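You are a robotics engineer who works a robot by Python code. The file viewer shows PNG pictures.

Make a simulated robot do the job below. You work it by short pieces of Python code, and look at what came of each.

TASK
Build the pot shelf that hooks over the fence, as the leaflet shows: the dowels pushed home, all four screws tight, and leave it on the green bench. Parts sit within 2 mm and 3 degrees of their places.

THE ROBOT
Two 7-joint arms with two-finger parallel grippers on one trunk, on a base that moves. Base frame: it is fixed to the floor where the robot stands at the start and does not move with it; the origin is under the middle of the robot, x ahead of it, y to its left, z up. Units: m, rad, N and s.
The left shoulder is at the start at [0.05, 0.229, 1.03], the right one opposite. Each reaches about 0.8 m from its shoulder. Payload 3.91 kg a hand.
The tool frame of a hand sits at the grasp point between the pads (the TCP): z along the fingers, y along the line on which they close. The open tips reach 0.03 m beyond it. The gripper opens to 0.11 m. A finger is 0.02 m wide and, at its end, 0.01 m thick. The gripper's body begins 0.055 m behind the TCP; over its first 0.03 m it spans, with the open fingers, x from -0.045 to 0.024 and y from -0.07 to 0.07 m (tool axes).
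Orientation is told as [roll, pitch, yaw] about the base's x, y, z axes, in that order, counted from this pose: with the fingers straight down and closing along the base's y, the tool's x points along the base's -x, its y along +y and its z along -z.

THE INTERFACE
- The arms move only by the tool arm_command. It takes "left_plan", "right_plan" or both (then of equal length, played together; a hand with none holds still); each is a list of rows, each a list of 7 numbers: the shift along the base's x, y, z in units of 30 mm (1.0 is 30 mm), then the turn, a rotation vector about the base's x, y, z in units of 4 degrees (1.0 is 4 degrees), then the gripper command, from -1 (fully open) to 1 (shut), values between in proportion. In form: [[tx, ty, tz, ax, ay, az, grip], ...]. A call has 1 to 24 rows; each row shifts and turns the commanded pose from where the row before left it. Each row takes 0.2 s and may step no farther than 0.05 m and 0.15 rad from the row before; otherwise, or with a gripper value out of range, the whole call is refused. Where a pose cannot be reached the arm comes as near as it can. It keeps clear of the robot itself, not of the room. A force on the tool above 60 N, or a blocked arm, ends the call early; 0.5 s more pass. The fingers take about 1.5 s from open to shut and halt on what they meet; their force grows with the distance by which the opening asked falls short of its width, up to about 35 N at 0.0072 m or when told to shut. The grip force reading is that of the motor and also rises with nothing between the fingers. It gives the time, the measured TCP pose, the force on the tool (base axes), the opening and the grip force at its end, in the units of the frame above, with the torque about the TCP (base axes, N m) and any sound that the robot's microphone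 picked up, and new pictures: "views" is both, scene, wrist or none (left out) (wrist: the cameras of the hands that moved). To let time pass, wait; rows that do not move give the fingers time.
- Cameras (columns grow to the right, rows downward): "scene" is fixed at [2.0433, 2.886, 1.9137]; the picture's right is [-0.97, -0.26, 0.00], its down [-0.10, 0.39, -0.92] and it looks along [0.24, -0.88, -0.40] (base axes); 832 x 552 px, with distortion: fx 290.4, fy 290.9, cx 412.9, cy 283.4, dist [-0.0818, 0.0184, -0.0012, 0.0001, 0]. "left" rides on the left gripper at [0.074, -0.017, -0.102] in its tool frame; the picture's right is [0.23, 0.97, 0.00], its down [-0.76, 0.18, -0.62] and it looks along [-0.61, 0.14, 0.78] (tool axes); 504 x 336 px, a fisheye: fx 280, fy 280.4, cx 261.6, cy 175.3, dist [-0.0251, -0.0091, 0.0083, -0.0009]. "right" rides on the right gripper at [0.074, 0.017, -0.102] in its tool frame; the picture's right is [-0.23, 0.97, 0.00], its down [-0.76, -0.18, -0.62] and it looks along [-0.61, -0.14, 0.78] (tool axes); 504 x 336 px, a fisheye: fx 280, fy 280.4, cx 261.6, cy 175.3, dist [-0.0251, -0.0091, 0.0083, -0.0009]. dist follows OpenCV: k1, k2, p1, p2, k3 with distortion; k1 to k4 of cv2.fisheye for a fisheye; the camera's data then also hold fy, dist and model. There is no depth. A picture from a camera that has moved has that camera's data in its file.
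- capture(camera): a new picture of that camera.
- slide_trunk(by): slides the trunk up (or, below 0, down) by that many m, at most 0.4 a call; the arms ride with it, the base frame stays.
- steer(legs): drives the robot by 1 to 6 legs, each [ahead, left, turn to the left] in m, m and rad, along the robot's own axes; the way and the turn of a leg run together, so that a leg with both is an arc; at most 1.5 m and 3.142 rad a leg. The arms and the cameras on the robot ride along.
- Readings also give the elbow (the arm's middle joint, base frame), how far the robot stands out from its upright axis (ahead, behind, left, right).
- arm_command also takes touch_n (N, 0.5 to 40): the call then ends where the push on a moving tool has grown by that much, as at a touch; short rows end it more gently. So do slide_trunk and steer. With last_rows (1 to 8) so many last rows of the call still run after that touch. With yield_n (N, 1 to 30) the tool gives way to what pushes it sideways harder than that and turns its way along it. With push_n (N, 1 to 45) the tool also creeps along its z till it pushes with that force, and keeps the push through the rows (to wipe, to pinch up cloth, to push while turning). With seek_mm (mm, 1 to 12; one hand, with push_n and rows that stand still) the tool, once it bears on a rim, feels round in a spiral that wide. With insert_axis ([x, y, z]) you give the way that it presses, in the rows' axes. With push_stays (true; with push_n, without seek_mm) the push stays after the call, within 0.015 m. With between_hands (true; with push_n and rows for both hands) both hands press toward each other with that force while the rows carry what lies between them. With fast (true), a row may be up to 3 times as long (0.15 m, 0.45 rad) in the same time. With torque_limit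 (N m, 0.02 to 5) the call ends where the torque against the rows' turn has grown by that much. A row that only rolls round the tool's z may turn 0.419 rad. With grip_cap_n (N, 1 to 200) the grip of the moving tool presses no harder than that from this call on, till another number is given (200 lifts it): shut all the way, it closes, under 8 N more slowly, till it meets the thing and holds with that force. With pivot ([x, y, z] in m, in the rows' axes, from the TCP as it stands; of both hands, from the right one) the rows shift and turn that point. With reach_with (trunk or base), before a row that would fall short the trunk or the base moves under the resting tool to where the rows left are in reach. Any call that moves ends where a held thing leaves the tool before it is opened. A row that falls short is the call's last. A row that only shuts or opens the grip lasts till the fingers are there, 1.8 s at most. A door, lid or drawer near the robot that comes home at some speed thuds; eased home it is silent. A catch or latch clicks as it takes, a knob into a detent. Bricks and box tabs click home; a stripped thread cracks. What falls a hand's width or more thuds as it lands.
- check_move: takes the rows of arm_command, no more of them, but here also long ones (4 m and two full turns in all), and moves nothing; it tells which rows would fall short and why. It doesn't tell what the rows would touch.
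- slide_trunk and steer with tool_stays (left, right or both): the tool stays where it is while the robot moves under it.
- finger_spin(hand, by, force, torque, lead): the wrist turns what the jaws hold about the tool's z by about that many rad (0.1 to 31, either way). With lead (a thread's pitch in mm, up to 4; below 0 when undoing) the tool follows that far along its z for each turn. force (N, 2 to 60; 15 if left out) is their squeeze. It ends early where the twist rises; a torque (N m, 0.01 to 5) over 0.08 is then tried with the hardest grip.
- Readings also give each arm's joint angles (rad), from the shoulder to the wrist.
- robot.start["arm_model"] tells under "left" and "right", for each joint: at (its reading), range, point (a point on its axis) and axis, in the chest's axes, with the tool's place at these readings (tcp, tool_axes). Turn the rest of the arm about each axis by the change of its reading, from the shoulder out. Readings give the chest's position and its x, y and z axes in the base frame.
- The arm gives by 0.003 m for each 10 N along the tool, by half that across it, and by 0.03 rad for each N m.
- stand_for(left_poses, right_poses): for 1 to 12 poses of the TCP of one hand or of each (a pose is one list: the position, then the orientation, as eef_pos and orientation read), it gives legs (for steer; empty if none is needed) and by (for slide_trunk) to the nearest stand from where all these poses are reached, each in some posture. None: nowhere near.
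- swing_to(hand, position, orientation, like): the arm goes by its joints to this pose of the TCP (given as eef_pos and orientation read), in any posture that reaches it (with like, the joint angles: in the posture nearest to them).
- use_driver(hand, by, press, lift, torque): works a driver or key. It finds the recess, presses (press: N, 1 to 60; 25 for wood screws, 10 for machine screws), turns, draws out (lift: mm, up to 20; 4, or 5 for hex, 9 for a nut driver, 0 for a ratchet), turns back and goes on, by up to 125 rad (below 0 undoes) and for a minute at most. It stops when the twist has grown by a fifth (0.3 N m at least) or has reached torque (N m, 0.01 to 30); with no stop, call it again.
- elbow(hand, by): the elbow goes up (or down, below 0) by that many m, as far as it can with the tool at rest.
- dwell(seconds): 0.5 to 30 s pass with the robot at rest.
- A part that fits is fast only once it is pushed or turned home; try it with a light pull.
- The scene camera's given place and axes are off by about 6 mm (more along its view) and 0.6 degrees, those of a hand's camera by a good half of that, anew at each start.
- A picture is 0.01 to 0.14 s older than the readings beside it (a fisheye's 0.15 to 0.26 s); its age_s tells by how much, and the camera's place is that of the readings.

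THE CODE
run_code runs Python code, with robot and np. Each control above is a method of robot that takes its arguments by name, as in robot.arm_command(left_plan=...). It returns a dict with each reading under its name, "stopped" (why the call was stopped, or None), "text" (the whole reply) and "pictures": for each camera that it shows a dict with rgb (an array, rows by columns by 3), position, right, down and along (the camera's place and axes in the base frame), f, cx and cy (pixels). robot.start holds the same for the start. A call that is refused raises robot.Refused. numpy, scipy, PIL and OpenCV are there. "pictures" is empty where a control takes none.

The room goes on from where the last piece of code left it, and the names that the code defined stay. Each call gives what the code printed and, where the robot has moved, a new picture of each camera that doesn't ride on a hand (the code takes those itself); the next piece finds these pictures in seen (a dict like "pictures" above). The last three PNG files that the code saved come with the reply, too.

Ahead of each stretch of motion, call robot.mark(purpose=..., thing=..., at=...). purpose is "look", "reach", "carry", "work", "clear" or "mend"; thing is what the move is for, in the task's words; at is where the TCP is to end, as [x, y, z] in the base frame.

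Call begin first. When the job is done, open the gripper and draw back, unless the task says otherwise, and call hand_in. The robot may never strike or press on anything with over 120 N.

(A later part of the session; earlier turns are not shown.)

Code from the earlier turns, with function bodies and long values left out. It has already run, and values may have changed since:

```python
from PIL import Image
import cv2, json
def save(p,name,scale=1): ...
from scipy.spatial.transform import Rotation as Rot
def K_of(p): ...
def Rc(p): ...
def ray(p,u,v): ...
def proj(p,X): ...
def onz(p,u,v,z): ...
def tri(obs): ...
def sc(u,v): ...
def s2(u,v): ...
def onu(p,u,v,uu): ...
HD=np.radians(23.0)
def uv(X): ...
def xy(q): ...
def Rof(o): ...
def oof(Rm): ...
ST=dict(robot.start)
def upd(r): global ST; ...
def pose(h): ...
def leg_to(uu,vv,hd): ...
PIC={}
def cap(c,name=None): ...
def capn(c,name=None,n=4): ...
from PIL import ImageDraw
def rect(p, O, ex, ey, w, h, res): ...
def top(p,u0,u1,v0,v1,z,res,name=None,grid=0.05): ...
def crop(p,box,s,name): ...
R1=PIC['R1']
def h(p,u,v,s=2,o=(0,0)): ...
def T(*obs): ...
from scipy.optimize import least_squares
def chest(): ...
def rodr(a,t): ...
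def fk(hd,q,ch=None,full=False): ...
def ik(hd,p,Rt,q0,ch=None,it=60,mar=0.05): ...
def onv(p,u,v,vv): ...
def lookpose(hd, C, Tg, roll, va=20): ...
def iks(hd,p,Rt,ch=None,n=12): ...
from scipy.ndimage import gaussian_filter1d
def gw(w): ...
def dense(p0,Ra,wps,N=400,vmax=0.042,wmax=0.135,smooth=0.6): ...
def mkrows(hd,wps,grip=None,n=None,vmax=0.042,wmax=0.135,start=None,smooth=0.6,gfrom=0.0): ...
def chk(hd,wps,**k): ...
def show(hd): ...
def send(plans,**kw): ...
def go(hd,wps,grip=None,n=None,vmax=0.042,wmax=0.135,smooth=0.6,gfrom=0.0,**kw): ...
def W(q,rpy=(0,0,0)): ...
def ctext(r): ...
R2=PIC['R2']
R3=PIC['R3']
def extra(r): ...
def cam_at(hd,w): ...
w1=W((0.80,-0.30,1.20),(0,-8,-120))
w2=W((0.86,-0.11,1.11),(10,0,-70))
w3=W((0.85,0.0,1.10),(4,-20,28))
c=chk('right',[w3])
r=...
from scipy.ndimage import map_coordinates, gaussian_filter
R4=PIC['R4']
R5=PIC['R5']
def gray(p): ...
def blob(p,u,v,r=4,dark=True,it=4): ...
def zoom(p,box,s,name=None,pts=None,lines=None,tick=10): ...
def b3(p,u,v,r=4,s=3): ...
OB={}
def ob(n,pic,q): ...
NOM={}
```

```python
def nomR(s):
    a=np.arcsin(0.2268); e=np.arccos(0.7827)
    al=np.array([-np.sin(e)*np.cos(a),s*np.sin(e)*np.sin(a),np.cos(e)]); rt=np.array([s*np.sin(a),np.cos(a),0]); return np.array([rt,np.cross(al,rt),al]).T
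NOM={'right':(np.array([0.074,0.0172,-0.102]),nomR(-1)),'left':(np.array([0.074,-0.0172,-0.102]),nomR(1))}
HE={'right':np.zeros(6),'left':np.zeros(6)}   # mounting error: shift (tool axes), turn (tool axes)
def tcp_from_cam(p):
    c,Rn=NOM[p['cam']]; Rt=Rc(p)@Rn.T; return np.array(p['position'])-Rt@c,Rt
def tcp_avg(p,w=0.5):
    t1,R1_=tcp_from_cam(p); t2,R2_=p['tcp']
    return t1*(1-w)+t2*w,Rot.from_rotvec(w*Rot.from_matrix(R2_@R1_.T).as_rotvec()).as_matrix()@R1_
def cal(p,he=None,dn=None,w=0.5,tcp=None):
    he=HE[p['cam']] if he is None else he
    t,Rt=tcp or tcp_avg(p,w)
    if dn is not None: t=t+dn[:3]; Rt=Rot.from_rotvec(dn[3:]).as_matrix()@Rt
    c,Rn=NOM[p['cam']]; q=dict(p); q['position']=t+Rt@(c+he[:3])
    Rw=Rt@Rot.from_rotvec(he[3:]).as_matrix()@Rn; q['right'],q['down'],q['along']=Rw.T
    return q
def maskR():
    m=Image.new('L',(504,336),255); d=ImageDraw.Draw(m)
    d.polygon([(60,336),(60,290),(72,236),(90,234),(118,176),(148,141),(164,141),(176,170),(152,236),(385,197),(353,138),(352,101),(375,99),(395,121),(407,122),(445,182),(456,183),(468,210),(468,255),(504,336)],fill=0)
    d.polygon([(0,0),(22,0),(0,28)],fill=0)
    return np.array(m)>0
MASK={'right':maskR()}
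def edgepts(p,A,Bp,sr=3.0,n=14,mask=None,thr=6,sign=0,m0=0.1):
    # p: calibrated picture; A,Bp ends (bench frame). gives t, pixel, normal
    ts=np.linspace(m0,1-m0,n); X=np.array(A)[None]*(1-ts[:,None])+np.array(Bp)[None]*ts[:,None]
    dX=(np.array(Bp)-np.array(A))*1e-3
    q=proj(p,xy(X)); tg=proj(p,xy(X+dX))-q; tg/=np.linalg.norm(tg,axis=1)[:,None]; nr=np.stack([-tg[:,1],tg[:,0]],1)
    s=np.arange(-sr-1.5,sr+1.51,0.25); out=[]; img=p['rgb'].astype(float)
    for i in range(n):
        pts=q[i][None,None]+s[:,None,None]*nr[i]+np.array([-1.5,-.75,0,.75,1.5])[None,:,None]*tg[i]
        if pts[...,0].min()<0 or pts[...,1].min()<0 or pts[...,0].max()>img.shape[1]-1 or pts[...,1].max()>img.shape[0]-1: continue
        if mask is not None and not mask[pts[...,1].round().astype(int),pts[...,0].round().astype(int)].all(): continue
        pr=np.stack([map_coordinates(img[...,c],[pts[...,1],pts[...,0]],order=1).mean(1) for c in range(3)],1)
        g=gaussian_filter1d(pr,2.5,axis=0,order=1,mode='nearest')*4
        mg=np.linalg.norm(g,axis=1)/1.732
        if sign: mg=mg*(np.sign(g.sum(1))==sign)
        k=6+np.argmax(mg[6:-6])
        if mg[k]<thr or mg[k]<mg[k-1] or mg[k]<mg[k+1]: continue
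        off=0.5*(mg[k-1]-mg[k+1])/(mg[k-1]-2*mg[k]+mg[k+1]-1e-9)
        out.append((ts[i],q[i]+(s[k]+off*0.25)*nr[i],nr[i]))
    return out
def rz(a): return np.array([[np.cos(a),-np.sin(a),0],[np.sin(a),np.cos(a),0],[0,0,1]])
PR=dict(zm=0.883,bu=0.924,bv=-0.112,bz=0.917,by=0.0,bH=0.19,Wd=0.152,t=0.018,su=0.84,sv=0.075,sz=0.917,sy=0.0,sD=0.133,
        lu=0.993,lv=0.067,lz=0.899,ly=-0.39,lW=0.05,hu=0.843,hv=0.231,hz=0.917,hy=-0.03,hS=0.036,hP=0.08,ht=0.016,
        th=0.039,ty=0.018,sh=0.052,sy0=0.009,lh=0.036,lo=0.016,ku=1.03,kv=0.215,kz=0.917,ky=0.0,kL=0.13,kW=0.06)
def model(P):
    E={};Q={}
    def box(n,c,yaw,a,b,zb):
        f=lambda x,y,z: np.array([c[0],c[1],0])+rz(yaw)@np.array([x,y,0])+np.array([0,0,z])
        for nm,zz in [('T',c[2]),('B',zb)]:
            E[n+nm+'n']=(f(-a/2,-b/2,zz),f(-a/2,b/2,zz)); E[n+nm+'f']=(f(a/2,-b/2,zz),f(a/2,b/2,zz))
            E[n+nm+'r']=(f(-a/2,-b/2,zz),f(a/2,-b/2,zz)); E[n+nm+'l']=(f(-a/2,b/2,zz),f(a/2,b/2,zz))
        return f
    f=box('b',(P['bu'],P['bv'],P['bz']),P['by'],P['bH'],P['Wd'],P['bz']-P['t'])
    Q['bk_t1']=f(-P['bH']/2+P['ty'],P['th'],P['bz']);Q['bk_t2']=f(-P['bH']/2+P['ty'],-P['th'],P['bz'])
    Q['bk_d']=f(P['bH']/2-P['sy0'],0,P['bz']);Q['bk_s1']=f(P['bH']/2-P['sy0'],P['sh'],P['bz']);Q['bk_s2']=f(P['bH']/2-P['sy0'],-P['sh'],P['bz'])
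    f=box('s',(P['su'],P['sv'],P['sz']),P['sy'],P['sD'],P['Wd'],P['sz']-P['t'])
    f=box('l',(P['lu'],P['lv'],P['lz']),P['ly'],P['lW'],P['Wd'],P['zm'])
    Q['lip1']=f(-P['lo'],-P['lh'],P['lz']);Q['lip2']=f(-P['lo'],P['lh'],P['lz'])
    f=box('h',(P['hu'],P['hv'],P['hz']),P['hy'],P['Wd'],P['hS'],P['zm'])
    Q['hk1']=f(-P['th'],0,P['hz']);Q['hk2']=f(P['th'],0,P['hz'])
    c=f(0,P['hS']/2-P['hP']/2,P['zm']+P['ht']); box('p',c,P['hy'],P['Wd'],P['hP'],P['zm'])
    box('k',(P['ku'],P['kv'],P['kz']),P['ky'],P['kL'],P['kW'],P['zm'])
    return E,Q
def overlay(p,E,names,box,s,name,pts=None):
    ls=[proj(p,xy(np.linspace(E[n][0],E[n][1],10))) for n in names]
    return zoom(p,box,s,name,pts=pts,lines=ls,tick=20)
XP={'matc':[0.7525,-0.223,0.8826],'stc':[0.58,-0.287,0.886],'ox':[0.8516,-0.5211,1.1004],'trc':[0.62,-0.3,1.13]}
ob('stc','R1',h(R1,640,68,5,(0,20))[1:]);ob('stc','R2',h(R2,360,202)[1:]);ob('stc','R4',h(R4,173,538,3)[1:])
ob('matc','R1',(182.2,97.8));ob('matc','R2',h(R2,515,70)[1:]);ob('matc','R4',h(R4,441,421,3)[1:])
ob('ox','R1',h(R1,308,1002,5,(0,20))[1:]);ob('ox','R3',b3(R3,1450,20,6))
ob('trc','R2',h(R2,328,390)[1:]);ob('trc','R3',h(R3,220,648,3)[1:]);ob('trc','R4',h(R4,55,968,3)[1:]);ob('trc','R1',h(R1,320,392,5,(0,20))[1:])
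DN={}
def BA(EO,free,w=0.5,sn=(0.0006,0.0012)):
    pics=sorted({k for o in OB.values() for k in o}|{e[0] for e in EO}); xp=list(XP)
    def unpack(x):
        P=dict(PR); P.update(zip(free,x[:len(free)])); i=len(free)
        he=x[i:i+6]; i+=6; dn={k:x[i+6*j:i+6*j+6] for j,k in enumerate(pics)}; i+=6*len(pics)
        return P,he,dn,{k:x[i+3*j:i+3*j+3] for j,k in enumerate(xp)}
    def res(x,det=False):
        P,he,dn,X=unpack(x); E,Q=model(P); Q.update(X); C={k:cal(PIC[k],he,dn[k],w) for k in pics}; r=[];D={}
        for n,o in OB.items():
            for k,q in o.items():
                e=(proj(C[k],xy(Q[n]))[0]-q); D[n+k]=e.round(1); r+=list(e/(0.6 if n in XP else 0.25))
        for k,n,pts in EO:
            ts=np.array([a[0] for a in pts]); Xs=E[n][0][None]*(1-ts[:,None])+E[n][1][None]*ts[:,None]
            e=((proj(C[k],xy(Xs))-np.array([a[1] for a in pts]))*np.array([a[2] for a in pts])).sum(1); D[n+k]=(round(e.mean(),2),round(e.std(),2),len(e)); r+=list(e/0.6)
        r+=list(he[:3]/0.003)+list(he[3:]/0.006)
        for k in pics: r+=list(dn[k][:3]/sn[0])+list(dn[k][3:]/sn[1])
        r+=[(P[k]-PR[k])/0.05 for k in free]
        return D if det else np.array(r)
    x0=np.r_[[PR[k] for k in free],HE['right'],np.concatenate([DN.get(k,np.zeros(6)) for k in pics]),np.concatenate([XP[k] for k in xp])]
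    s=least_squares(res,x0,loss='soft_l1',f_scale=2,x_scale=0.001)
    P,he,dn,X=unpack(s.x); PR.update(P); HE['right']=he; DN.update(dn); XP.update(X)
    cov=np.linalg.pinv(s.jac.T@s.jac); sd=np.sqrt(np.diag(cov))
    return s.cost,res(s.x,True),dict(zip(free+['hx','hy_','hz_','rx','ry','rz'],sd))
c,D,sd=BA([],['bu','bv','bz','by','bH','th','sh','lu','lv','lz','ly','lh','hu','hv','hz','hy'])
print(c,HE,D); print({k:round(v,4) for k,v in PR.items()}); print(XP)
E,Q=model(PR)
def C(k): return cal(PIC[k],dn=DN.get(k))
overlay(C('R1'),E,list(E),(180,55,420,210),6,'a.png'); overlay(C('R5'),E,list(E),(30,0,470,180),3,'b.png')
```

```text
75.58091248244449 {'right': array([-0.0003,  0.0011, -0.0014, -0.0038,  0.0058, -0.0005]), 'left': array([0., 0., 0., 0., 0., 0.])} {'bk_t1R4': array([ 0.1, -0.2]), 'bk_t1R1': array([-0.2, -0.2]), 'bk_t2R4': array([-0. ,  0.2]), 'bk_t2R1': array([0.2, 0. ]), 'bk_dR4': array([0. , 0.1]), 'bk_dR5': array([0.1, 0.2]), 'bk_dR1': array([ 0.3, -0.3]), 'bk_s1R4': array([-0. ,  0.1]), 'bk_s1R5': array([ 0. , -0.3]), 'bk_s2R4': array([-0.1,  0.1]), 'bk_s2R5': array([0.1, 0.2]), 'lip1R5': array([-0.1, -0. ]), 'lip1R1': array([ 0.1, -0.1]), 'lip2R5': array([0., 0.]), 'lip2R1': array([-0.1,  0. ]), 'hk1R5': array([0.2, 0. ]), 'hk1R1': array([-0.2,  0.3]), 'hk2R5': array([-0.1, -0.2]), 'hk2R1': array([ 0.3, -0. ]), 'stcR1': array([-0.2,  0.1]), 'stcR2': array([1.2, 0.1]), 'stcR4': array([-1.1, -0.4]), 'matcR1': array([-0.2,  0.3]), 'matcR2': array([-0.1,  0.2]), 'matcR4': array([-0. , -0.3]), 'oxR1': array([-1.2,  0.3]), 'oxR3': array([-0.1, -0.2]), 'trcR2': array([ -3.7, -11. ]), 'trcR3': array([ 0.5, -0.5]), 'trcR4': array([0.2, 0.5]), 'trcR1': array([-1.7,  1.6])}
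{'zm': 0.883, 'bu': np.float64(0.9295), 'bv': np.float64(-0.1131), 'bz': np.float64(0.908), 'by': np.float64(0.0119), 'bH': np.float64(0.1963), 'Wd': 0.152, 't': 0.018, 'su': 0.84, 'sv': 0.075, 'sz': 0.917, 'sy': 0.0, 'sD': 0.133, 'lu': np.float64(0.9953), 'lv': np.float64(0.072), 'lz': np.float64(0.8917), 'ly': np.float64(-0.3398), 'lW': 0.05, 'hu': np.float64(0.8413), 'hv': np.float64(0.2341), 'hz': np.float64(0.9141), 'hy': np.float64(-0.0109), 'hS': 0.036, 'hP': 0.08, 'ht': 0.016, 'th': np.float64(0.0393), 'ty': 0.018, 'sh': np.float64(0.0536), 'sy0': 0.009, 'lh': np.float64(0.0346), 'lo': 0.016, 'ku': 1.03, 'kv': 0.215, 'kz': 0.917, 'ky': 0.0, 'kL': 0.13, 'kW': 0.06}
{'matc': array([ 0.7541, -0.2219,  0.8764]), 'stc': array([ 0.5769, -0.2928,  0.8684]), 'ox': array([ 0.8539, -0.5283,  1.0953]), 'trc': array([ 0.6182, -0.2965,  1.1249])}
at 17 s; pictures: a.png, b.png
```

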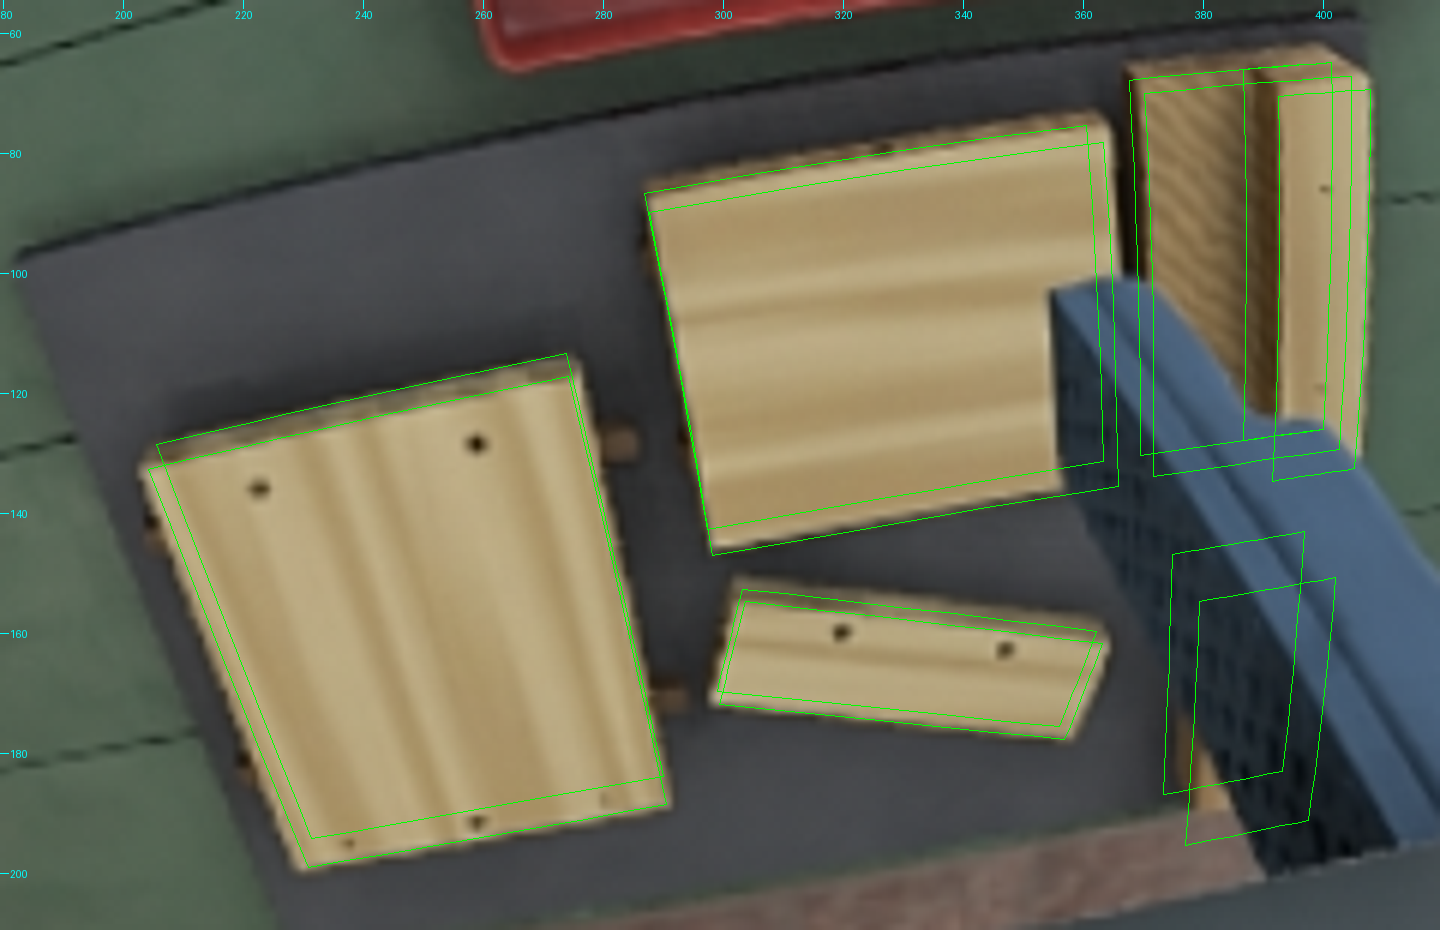

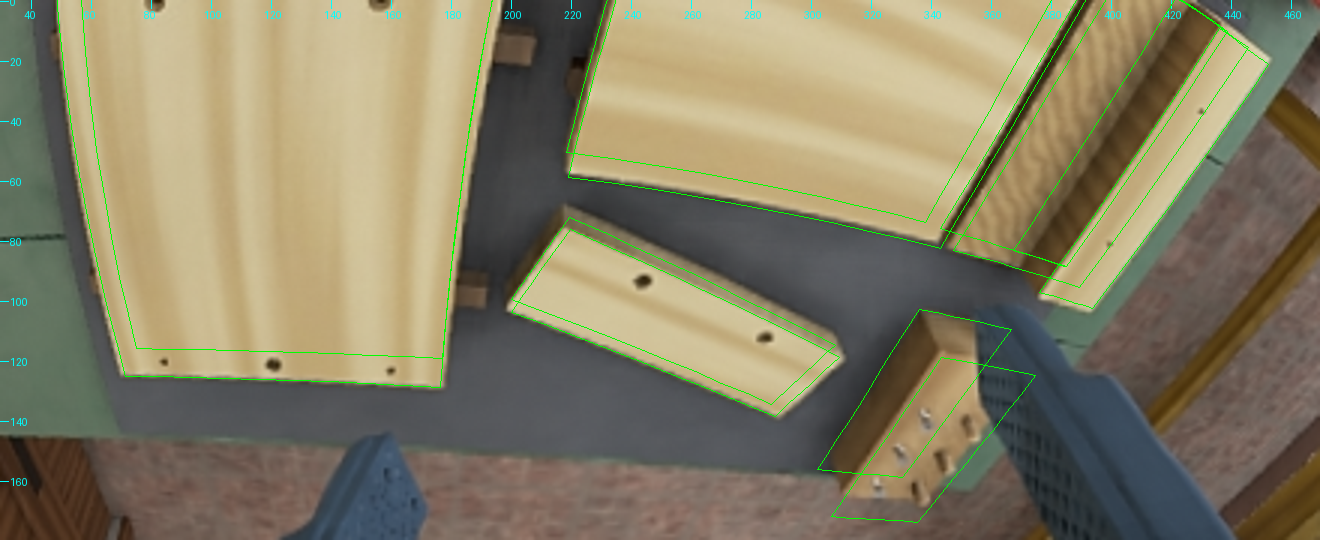

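```python
del OB['trc']['R2']; del OB['trc']['R1']
PR.update(zm=0.875,Wd=0.157,sz=0.908,sD=0.14,su=0.84,sv=0.078,t=0.016,kz=0.905,kL=0.12,ku=1.025,kv=0.222,kW=0.055)
EL={'R1':['bTn','bTf','bTr','bTl','bBn','sTn','sTf','sTr','sTl','sBn','lTn','lTf','lTr','lTl','lBn','hTl','hTr','hTn','pBn','pBr'],
    'R4':['bTn','bTf','bTr','bTl'],
    'R5':['bTf','bTr','bTl','sTf','sTr','sBr','sTl','lTn','lTf','lTr','lTl','lBn','hTl','hTr','hTn','hTf','pTr','pTf','kBn','kTn','kBr','kTr','kTf','kTl']}
free=[k for k in PR]
for it,sr in enumerate([2.5,1.5,1.0]):
    E,Q=model(PR); EO=[]
    for k,ns in EL.items():
        for n in ns:
            pts=edgepts(C(k),*E[n],sr=sr,n=8,mask=MASK['right'],thr=3)
            if len(pts)>=2: EO.append((k,n,pts))
    c,D,sd=BA(EO,free)
print(c,HE,{k:v for k,v in D.items() if np.abs(v[:2]).max()>0.35}); print({k:(round(float(v),4),round(float(sd[k]),4)) for k,v in PR.items()}); print(XP); print({k:v*1000 for k,v in DN.items()}); print([sd[k] for k in ['hx','hy_','hz_','rx','ry','rz']])
E,Q=model(PR)
overlay(C('R1'),E,EL['R1'],(180,55,420,210),6,'a.png'); overlay(C('R5'),E,EL['R5'],(190,0,470,180),5,'b.png')
```

```text
39.347257006795076 {'right': array([ 0.0005,  0.0026, -0.0018, -0.0046,  0.0044,  0.0006]), 'left': array([0., 0., 0., 0., 0., 0.])} {'hk2R1': array([ 0.6, -0.1]), 'stcR1': array([-0.6, -0. ]), 'stcR2': array([ 0.5, -0.4]), 'stcR4': array([-0.4, -0.2]), 'matcR1': array([-0.6,  0.3]), 'matcR2': array([-0.8, -0.1]), 'matcR4': array([ 0.5, -0.2]), 'oxR1': array([-1.6,  0.3]), 'trcR4': array([-0.3,  0.4]), 'hTnR1': (np.float64(0.27), np.float64(0.37), 7), 'kTlR5': (np.float64(0.01), np.float64(0.37), 4)}
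{'zm': (0.8743, 0.0033), 'bu': (0.9328, 0.0011), 'bv': (-0.113, 0.0009), 'bz': (0.9027, 0.0033), 'by': (0.0059, 0.0033), 'bH': (0.1997, 0.001), 'Wd': (0.1597, 0.0007), 't': (0.0171, 0.001), 'su': (0.8432, 0.0009), 'sv': (0.0812, 0.0012), 'sz': (0.902, 0.0034), 'sy': (0.004, 0.0052), 'sD': (0.1397, 0.0007), 'lu': (0.9952, 0.0013), 'lv': (0.0738, 0.0013), 'lz': (0.8912, 0.0033), 'ly': (-0.339, 0.0049), 'lW': (0.05, 0.0005), 'hu': (0.8409, 0.0011), 'hv': (0.2369, 0.0016), 'hz': (0.9135, 0.0032), 'hy': (-0.0033, 0.0058), 'hS': (0.0362, 0.0005), 'hP': (0.0798, 0.0009), 'ht': (0.0174, 0.0012), 'th': (0.0398, 0.0002), 'ty': (0.0182, 0.0003), 'sh': (0.0547, 0.0003), 'sy0': (0.0091, 0.0003), 'lh': (0.0348, 0.0003), 'lo': (0.0158, 0.0003), 'ku': (1.0341, 0.0224), 'kv': (0.225, 0.0021), 'kz': (0.9044, 0.0033), 'ky': (0.0065, 0.0108), 'kL': (0.1133, 0.0447), 'kW': (0.0602, 0.0011)}
{'matc': array([ 0.7546, -0.2231,  0.8705]), 'stc': array([ 0.5751, -0.2941,  0.8628]), 'ox': array([ 0.8554, -0.5345,  1.0909]), 'trc': array([ 0.6164, -0.295 ,  1.1242])}
{'R1': array([-0.4752, -0.1389,  0.1137, -0.6126,  0.6533,  0.0945]), 'R2': array([-0.1918,  0.1999, -0.1364,  0.3798,  0.2075,  0.0298]), 'R3': array([ 0.1501,  0.3553, -0.687 ,  0.0179, -0.0935,  0.0906]), 'R4': array([ 0.6244, -0.9702,  0.3632, -0.7183, -0.6015, -5.3137]), 'R5': array([-0.0718,  0.371 ,  0.2783, -0.1069, -0.1282,  2.7845])}
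[np.float64(0.0011339853794704868), np.float64(0.0010535625312046), np.float64(0.0025618499496717745), np.float64(0.002308441035392872), np.float64(0.0021000579130960846), np.float64(0.0030777490406718486)]
at 17 s; pictures: a.png, b.png
```

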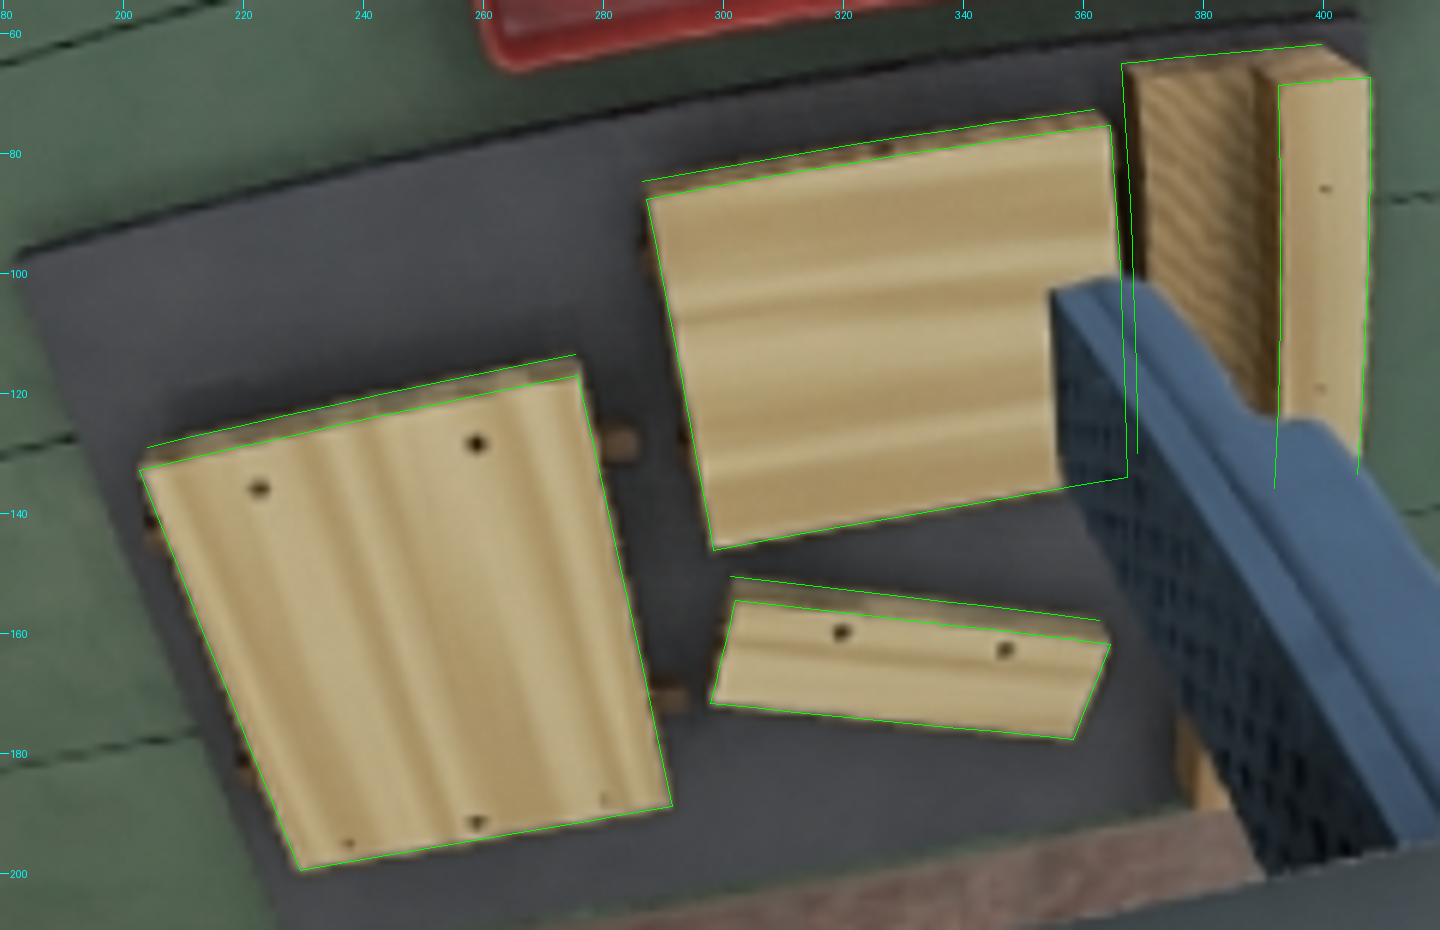

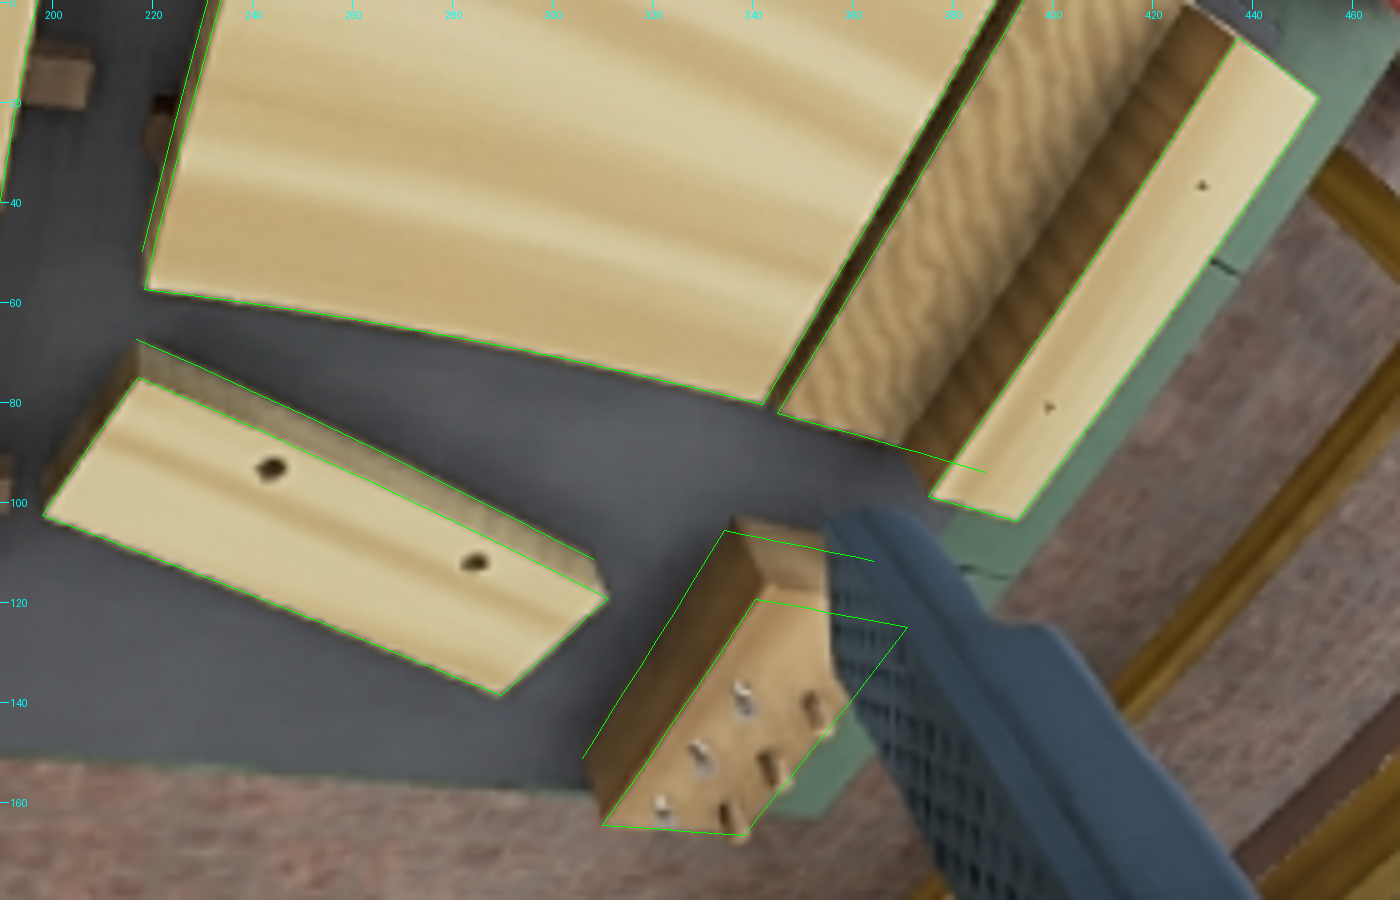

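```python
def toolcam(p,he=None):
    return cal(p,he=he,tcp=(np.zeros(3),np.eye(3)))
def rectT(p,O,ex,ey,w,hh,res):
    a=(np.arange(int(w/res))+.5)*res; b=(np.arange(int(hh/res))+.5)*res
    A,Bb=np.meshgrid(a,b); X=np.array(O)[None]+A.reshape(-1,1)*np.array(ex)[None]+Bb.reshape(-1,1)*np.array(ey)[None]
    q=proj(p,X).astype(np.float32)
    return cv2.remap(p['rgb'],q[:,0].reshape(A.shape),q[:,1].reshape(A.shape),cv2.INTER_CUBIC)
tc=toolcam(R4); res=0.00015
im=Image.fromarray(rectT(tc,[0.01,-0.085,0.045],[0,1,0],[0,0,-1],0.17,0.11,res)); d=ImageDraw.Draw(im)
for y in [-0.07,-0.065,-0.055,0.055,0.065,0.07]:
    x=(y+0.085)/res; d.line([(x,0),(x,im.height)],fill=(255,255,0))
for z in [0.03,0.02,0.01,0,-0.02,-0.04,-0.055]:
    y=(0.045-z)/res; d.line([(0,y),(im.width,y)],fill=(0,255,255)); d.text((560,y),str(z))
im.save('a.png')
def fl(tc,w=0.11):
    ls=[]
    for s in (-1,1):
        for A,Bp in [((.01,s*w/2,.03),(.01,s*w/2,-.05)),((-.01,s*w/2,.03),(-.01,s*w/2,-.05)),((.01,s*w/2,.03),(-.01,s*w/2,.03)),((.01,s*w/2,.03),(.01,s*(w/2+.01),.03))]:
            ls.append(proj(tc,np.linspace(A,Bp,8)))
    return ls
zoom(R4,(80,130,190,250),8,'b.png',lines=fl(tc)); zoom(R2,(340,90,460,210),8,'c.png',lines=fl(tc))
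```

```text
at 17 s; pictures: a.png, b.png, c.png
```

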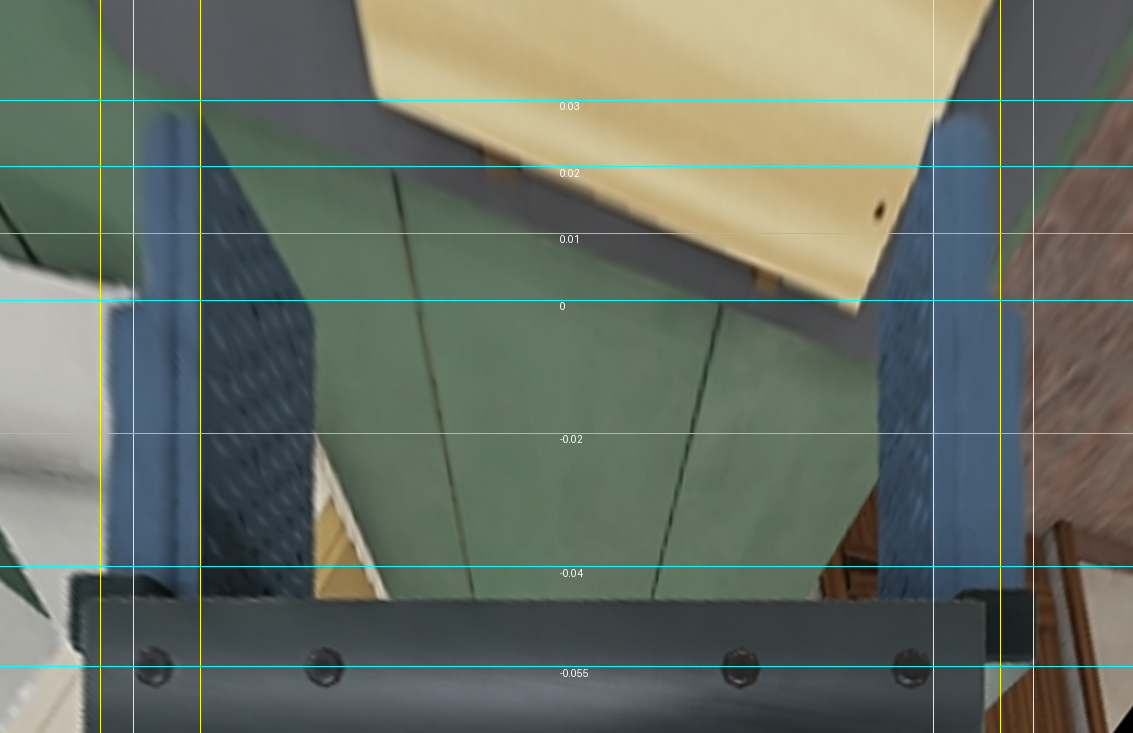

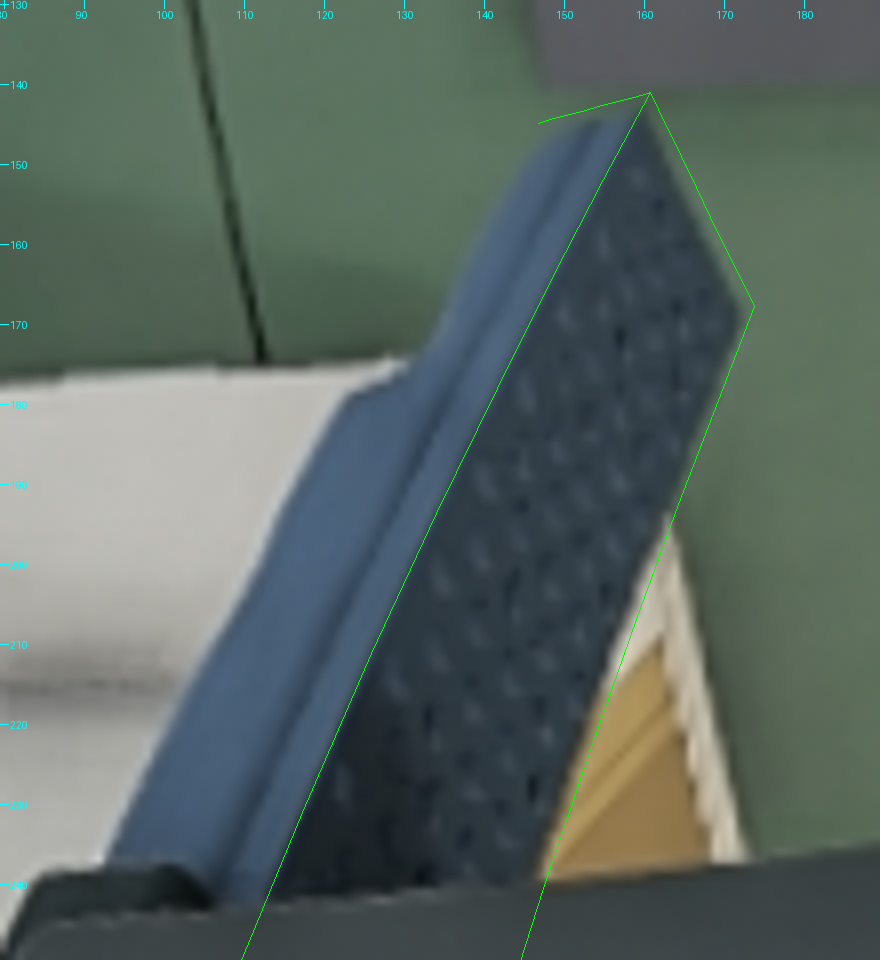

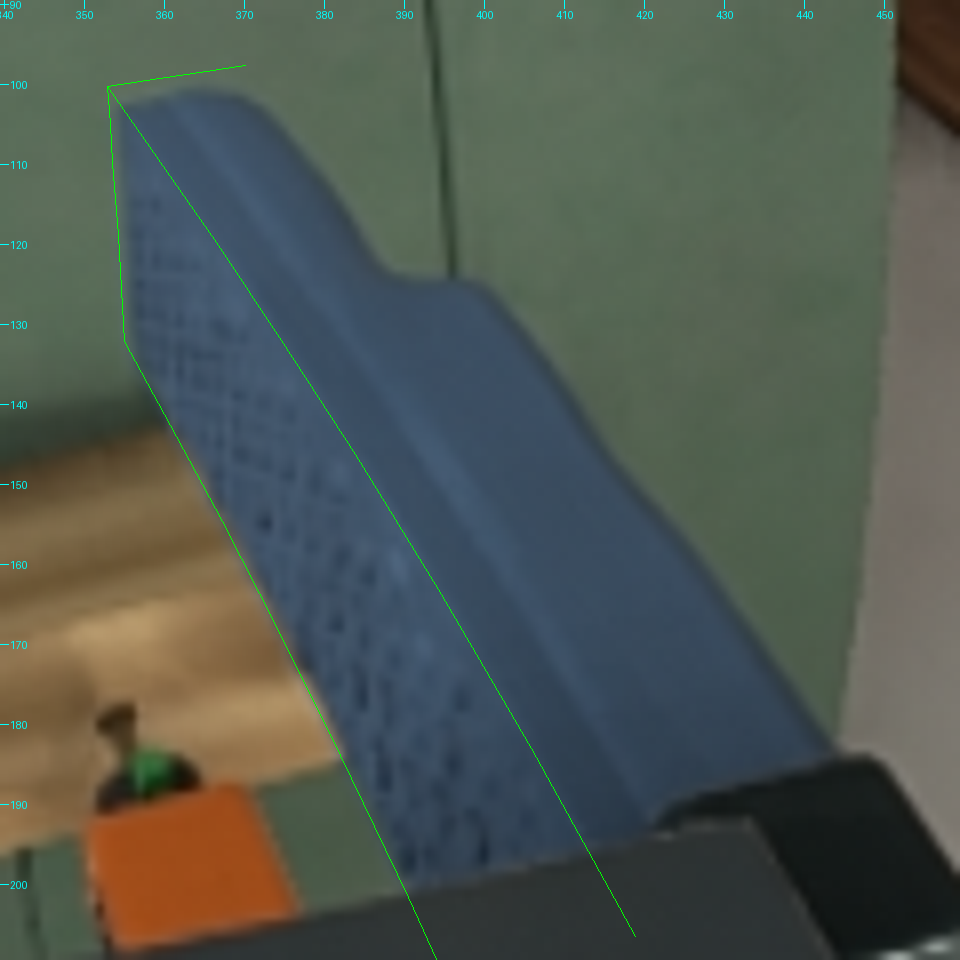

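```python
robot.mark(purpose='reach',thing='the parts on the green bench',at=list(xy([0.91,0.04,1.10])))
lg=leg_to(0.295,-0.04,0); print(lg)
r=upd(robot.steer(legs=[lg])); print(r['stopped'],extra(r))
def base(): 
    x,y,t=ST['robot x, y, heading']; print('base uv',uv([x,y,0])[:2],'hd',round(np.degrees(t-HD),2),'chest z',ST['chest position'][2],'t',ST['time_s'])
base(); show('left'); show('right')
R6=capn('right','R6',6); L2=capn('left','L2',6)
E,Q=model(PR)
overlay(cal(R6),E,EL['R5'],(0,0,504,240),3,'a.png',pts=proj(cal(R6),xy(list(Q.values()))))
overlay(cal(L2),E,EL['R1'],(0,0,400,240),3,'b.png')
```

```text
[0.05972199772643591, 0.039565329248486596, -0.004574272041304228]
None []
base uv [ 0.2978 -0.0414] hd 0.38 chest z 1.1777 t 18.0
left uvz [0.5781 0.3485 1.2588] rpy(b) [ 0.06 -0.11  0.38] w 0.1099 gf 0.1 F [-0.   0.2  0.2] M [-0.03  0.04  0.02] elbow [0.318 0.454 1.343] q [ 0.26  2.11  0.3   1.88  2.29 -1.89  0.44]
right uvz [0.9076 0.0378 1.0969] rpy(b) [  4.13 -19.65  27.71] w 0.1099 gf 0.1 F [0.1 0.6 0.4] M [-0.   -0.01 -0.01] elbow [ 0.641 -0.213  1.257] q [ 1.84 -0.1  -1.78  0.74 -1.26  1.26 -2.8 ]
at 18 s; pictures: scene, a.png, b.png
```

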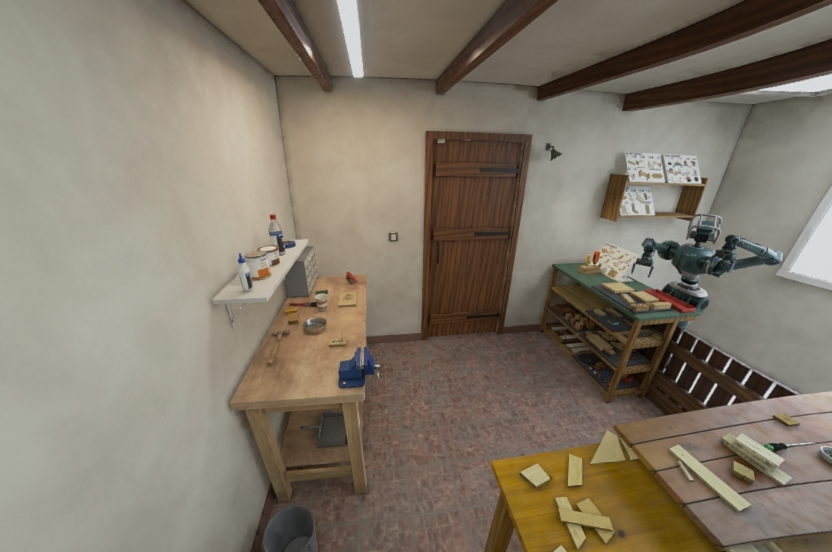

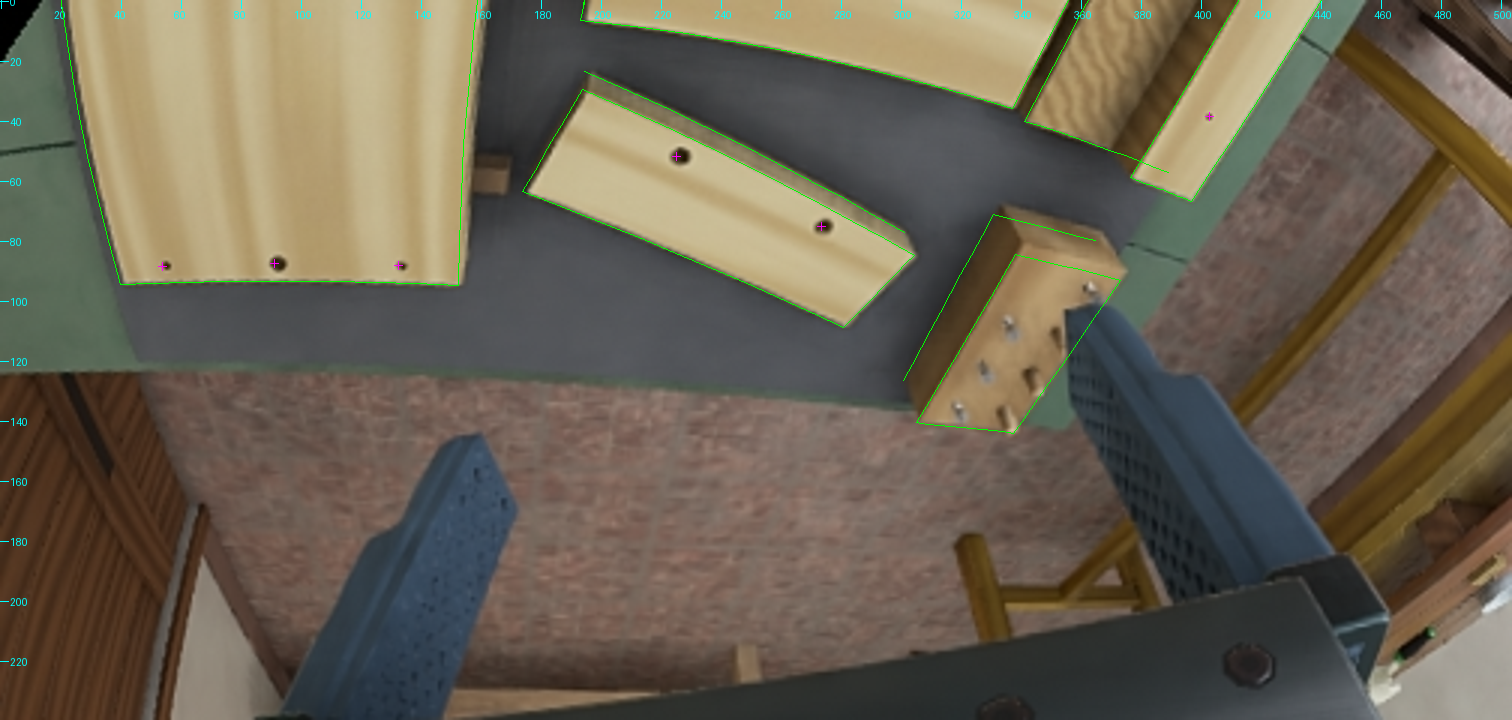

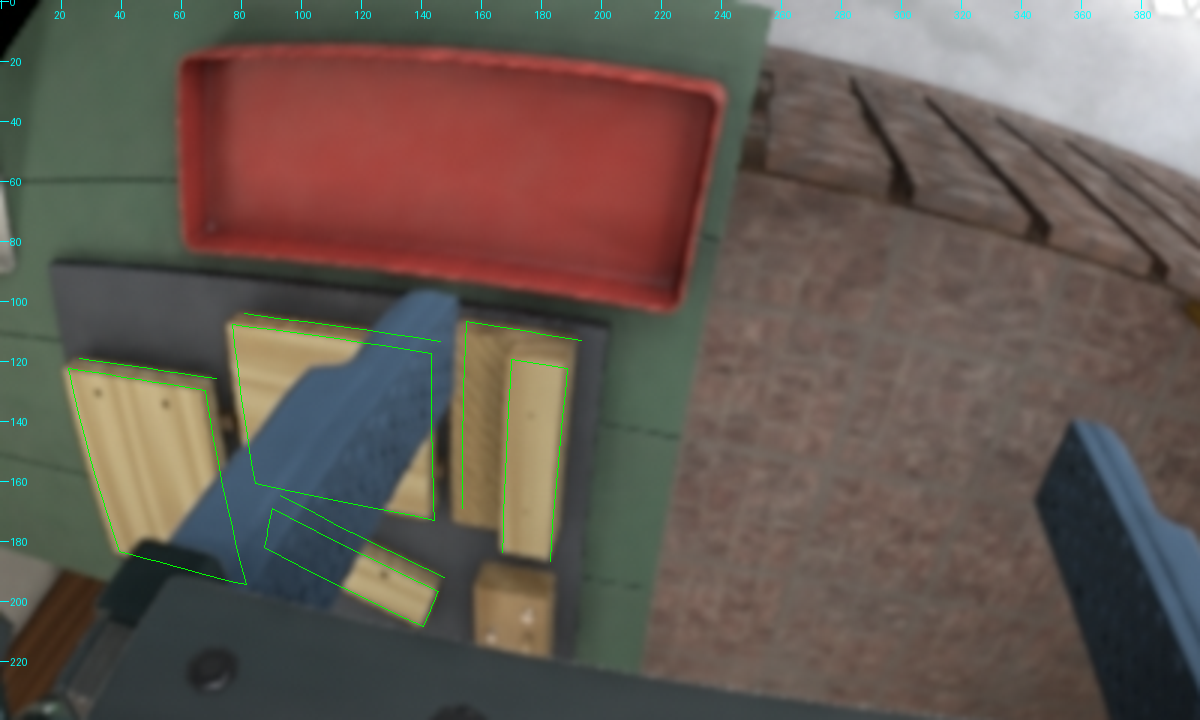

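```python
def nrows(hd,wps,**k): return len(mkrows(hd,wps,**k))
def both(wl,wr,gl=None,gr=None,check=False,vmax=0.042,wmax=0.135,n=None,**kw):
    n=n or max(nrows('left',wl,vmax=vmax,wmax=wmax),nrows('right',wr,vmax=vmax,wmax=wmax))
    pl={'left':mkrows('left',wl,gl,n),'right':mkrows('right',wr,gr,n)}
    if check: return robot.check_move(left_plan=pl['left'],right_plan=pl['right'])['text'][:600]
    r=send(pl,**kw)
    for hd,w in [('left',wl),('right',wr)]:
        p,Rm=pose(hd); print('  err',hd,(uv(p-w[-1][0])*1000).round(1),np.degrees(uv(Rot.from_matrix(Rm@w[-1][1].T).as_rotvec())).round(2))
    return r
wl=[W((0.835,0.237,1.0))]; wr=[W((0.84,-0.30,1.22),(0,0,0))]
c=both(wl,wr,gw(0.062),None,check=True); print(c)
if 'every row' in c:
    robot.mark(purpose='reach',thing='the hook',at=list(xy([0.841,0.237,0.926])))
    r=both(wl,wr,gw(0.062),None)
    L3=capn('left','L3',6); R7=capn('right','R7',6)
    overlay(cal(L3),E,EL['R1']+['hTf','pTr','pTf'],(0,0,504,240),3,'a.png',pts=proj(cal(L3),xy(list(Q.values()))))
    overlay(cal(R7),E,EL['R1'],(0,0,504,240),3,'b.png')
```

```text
every row is in reach
left uvz [0.8351 0.2373 0.9984] rpy(b) [ 0.    0.06 -0.14] w 0.0621 gf 0.1 F [ 0.1 -0.4 -0.4] M [ 0.01 -0.02  0.05] elbow [0.582 0.349 1.302] q [-1.03  2.56  0.68  1.4   2.16 -1.15  0.47]
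right uvz [ 0.8399 -0.3014  1.2224] rpy(b) [-0.11  0.06  0.15] w 0.1099 gf 0.1 F [-0.1 -0.6  0.1] M [-0.02 -0.02  0.01] elbow [ 0.577 -0.418  1.324] q [ 2.15  0.57 -1.85  1.05 -1.17  1.85 -2.66]
  err left [ 0.1  0.3 -1.6] [ 0.    0.06 -0.14]
  err right [-0.1 -1.4  2.4] [-0.11  0.06  0.15]
at 21 s; pictures: scene, a.png, b.png
```

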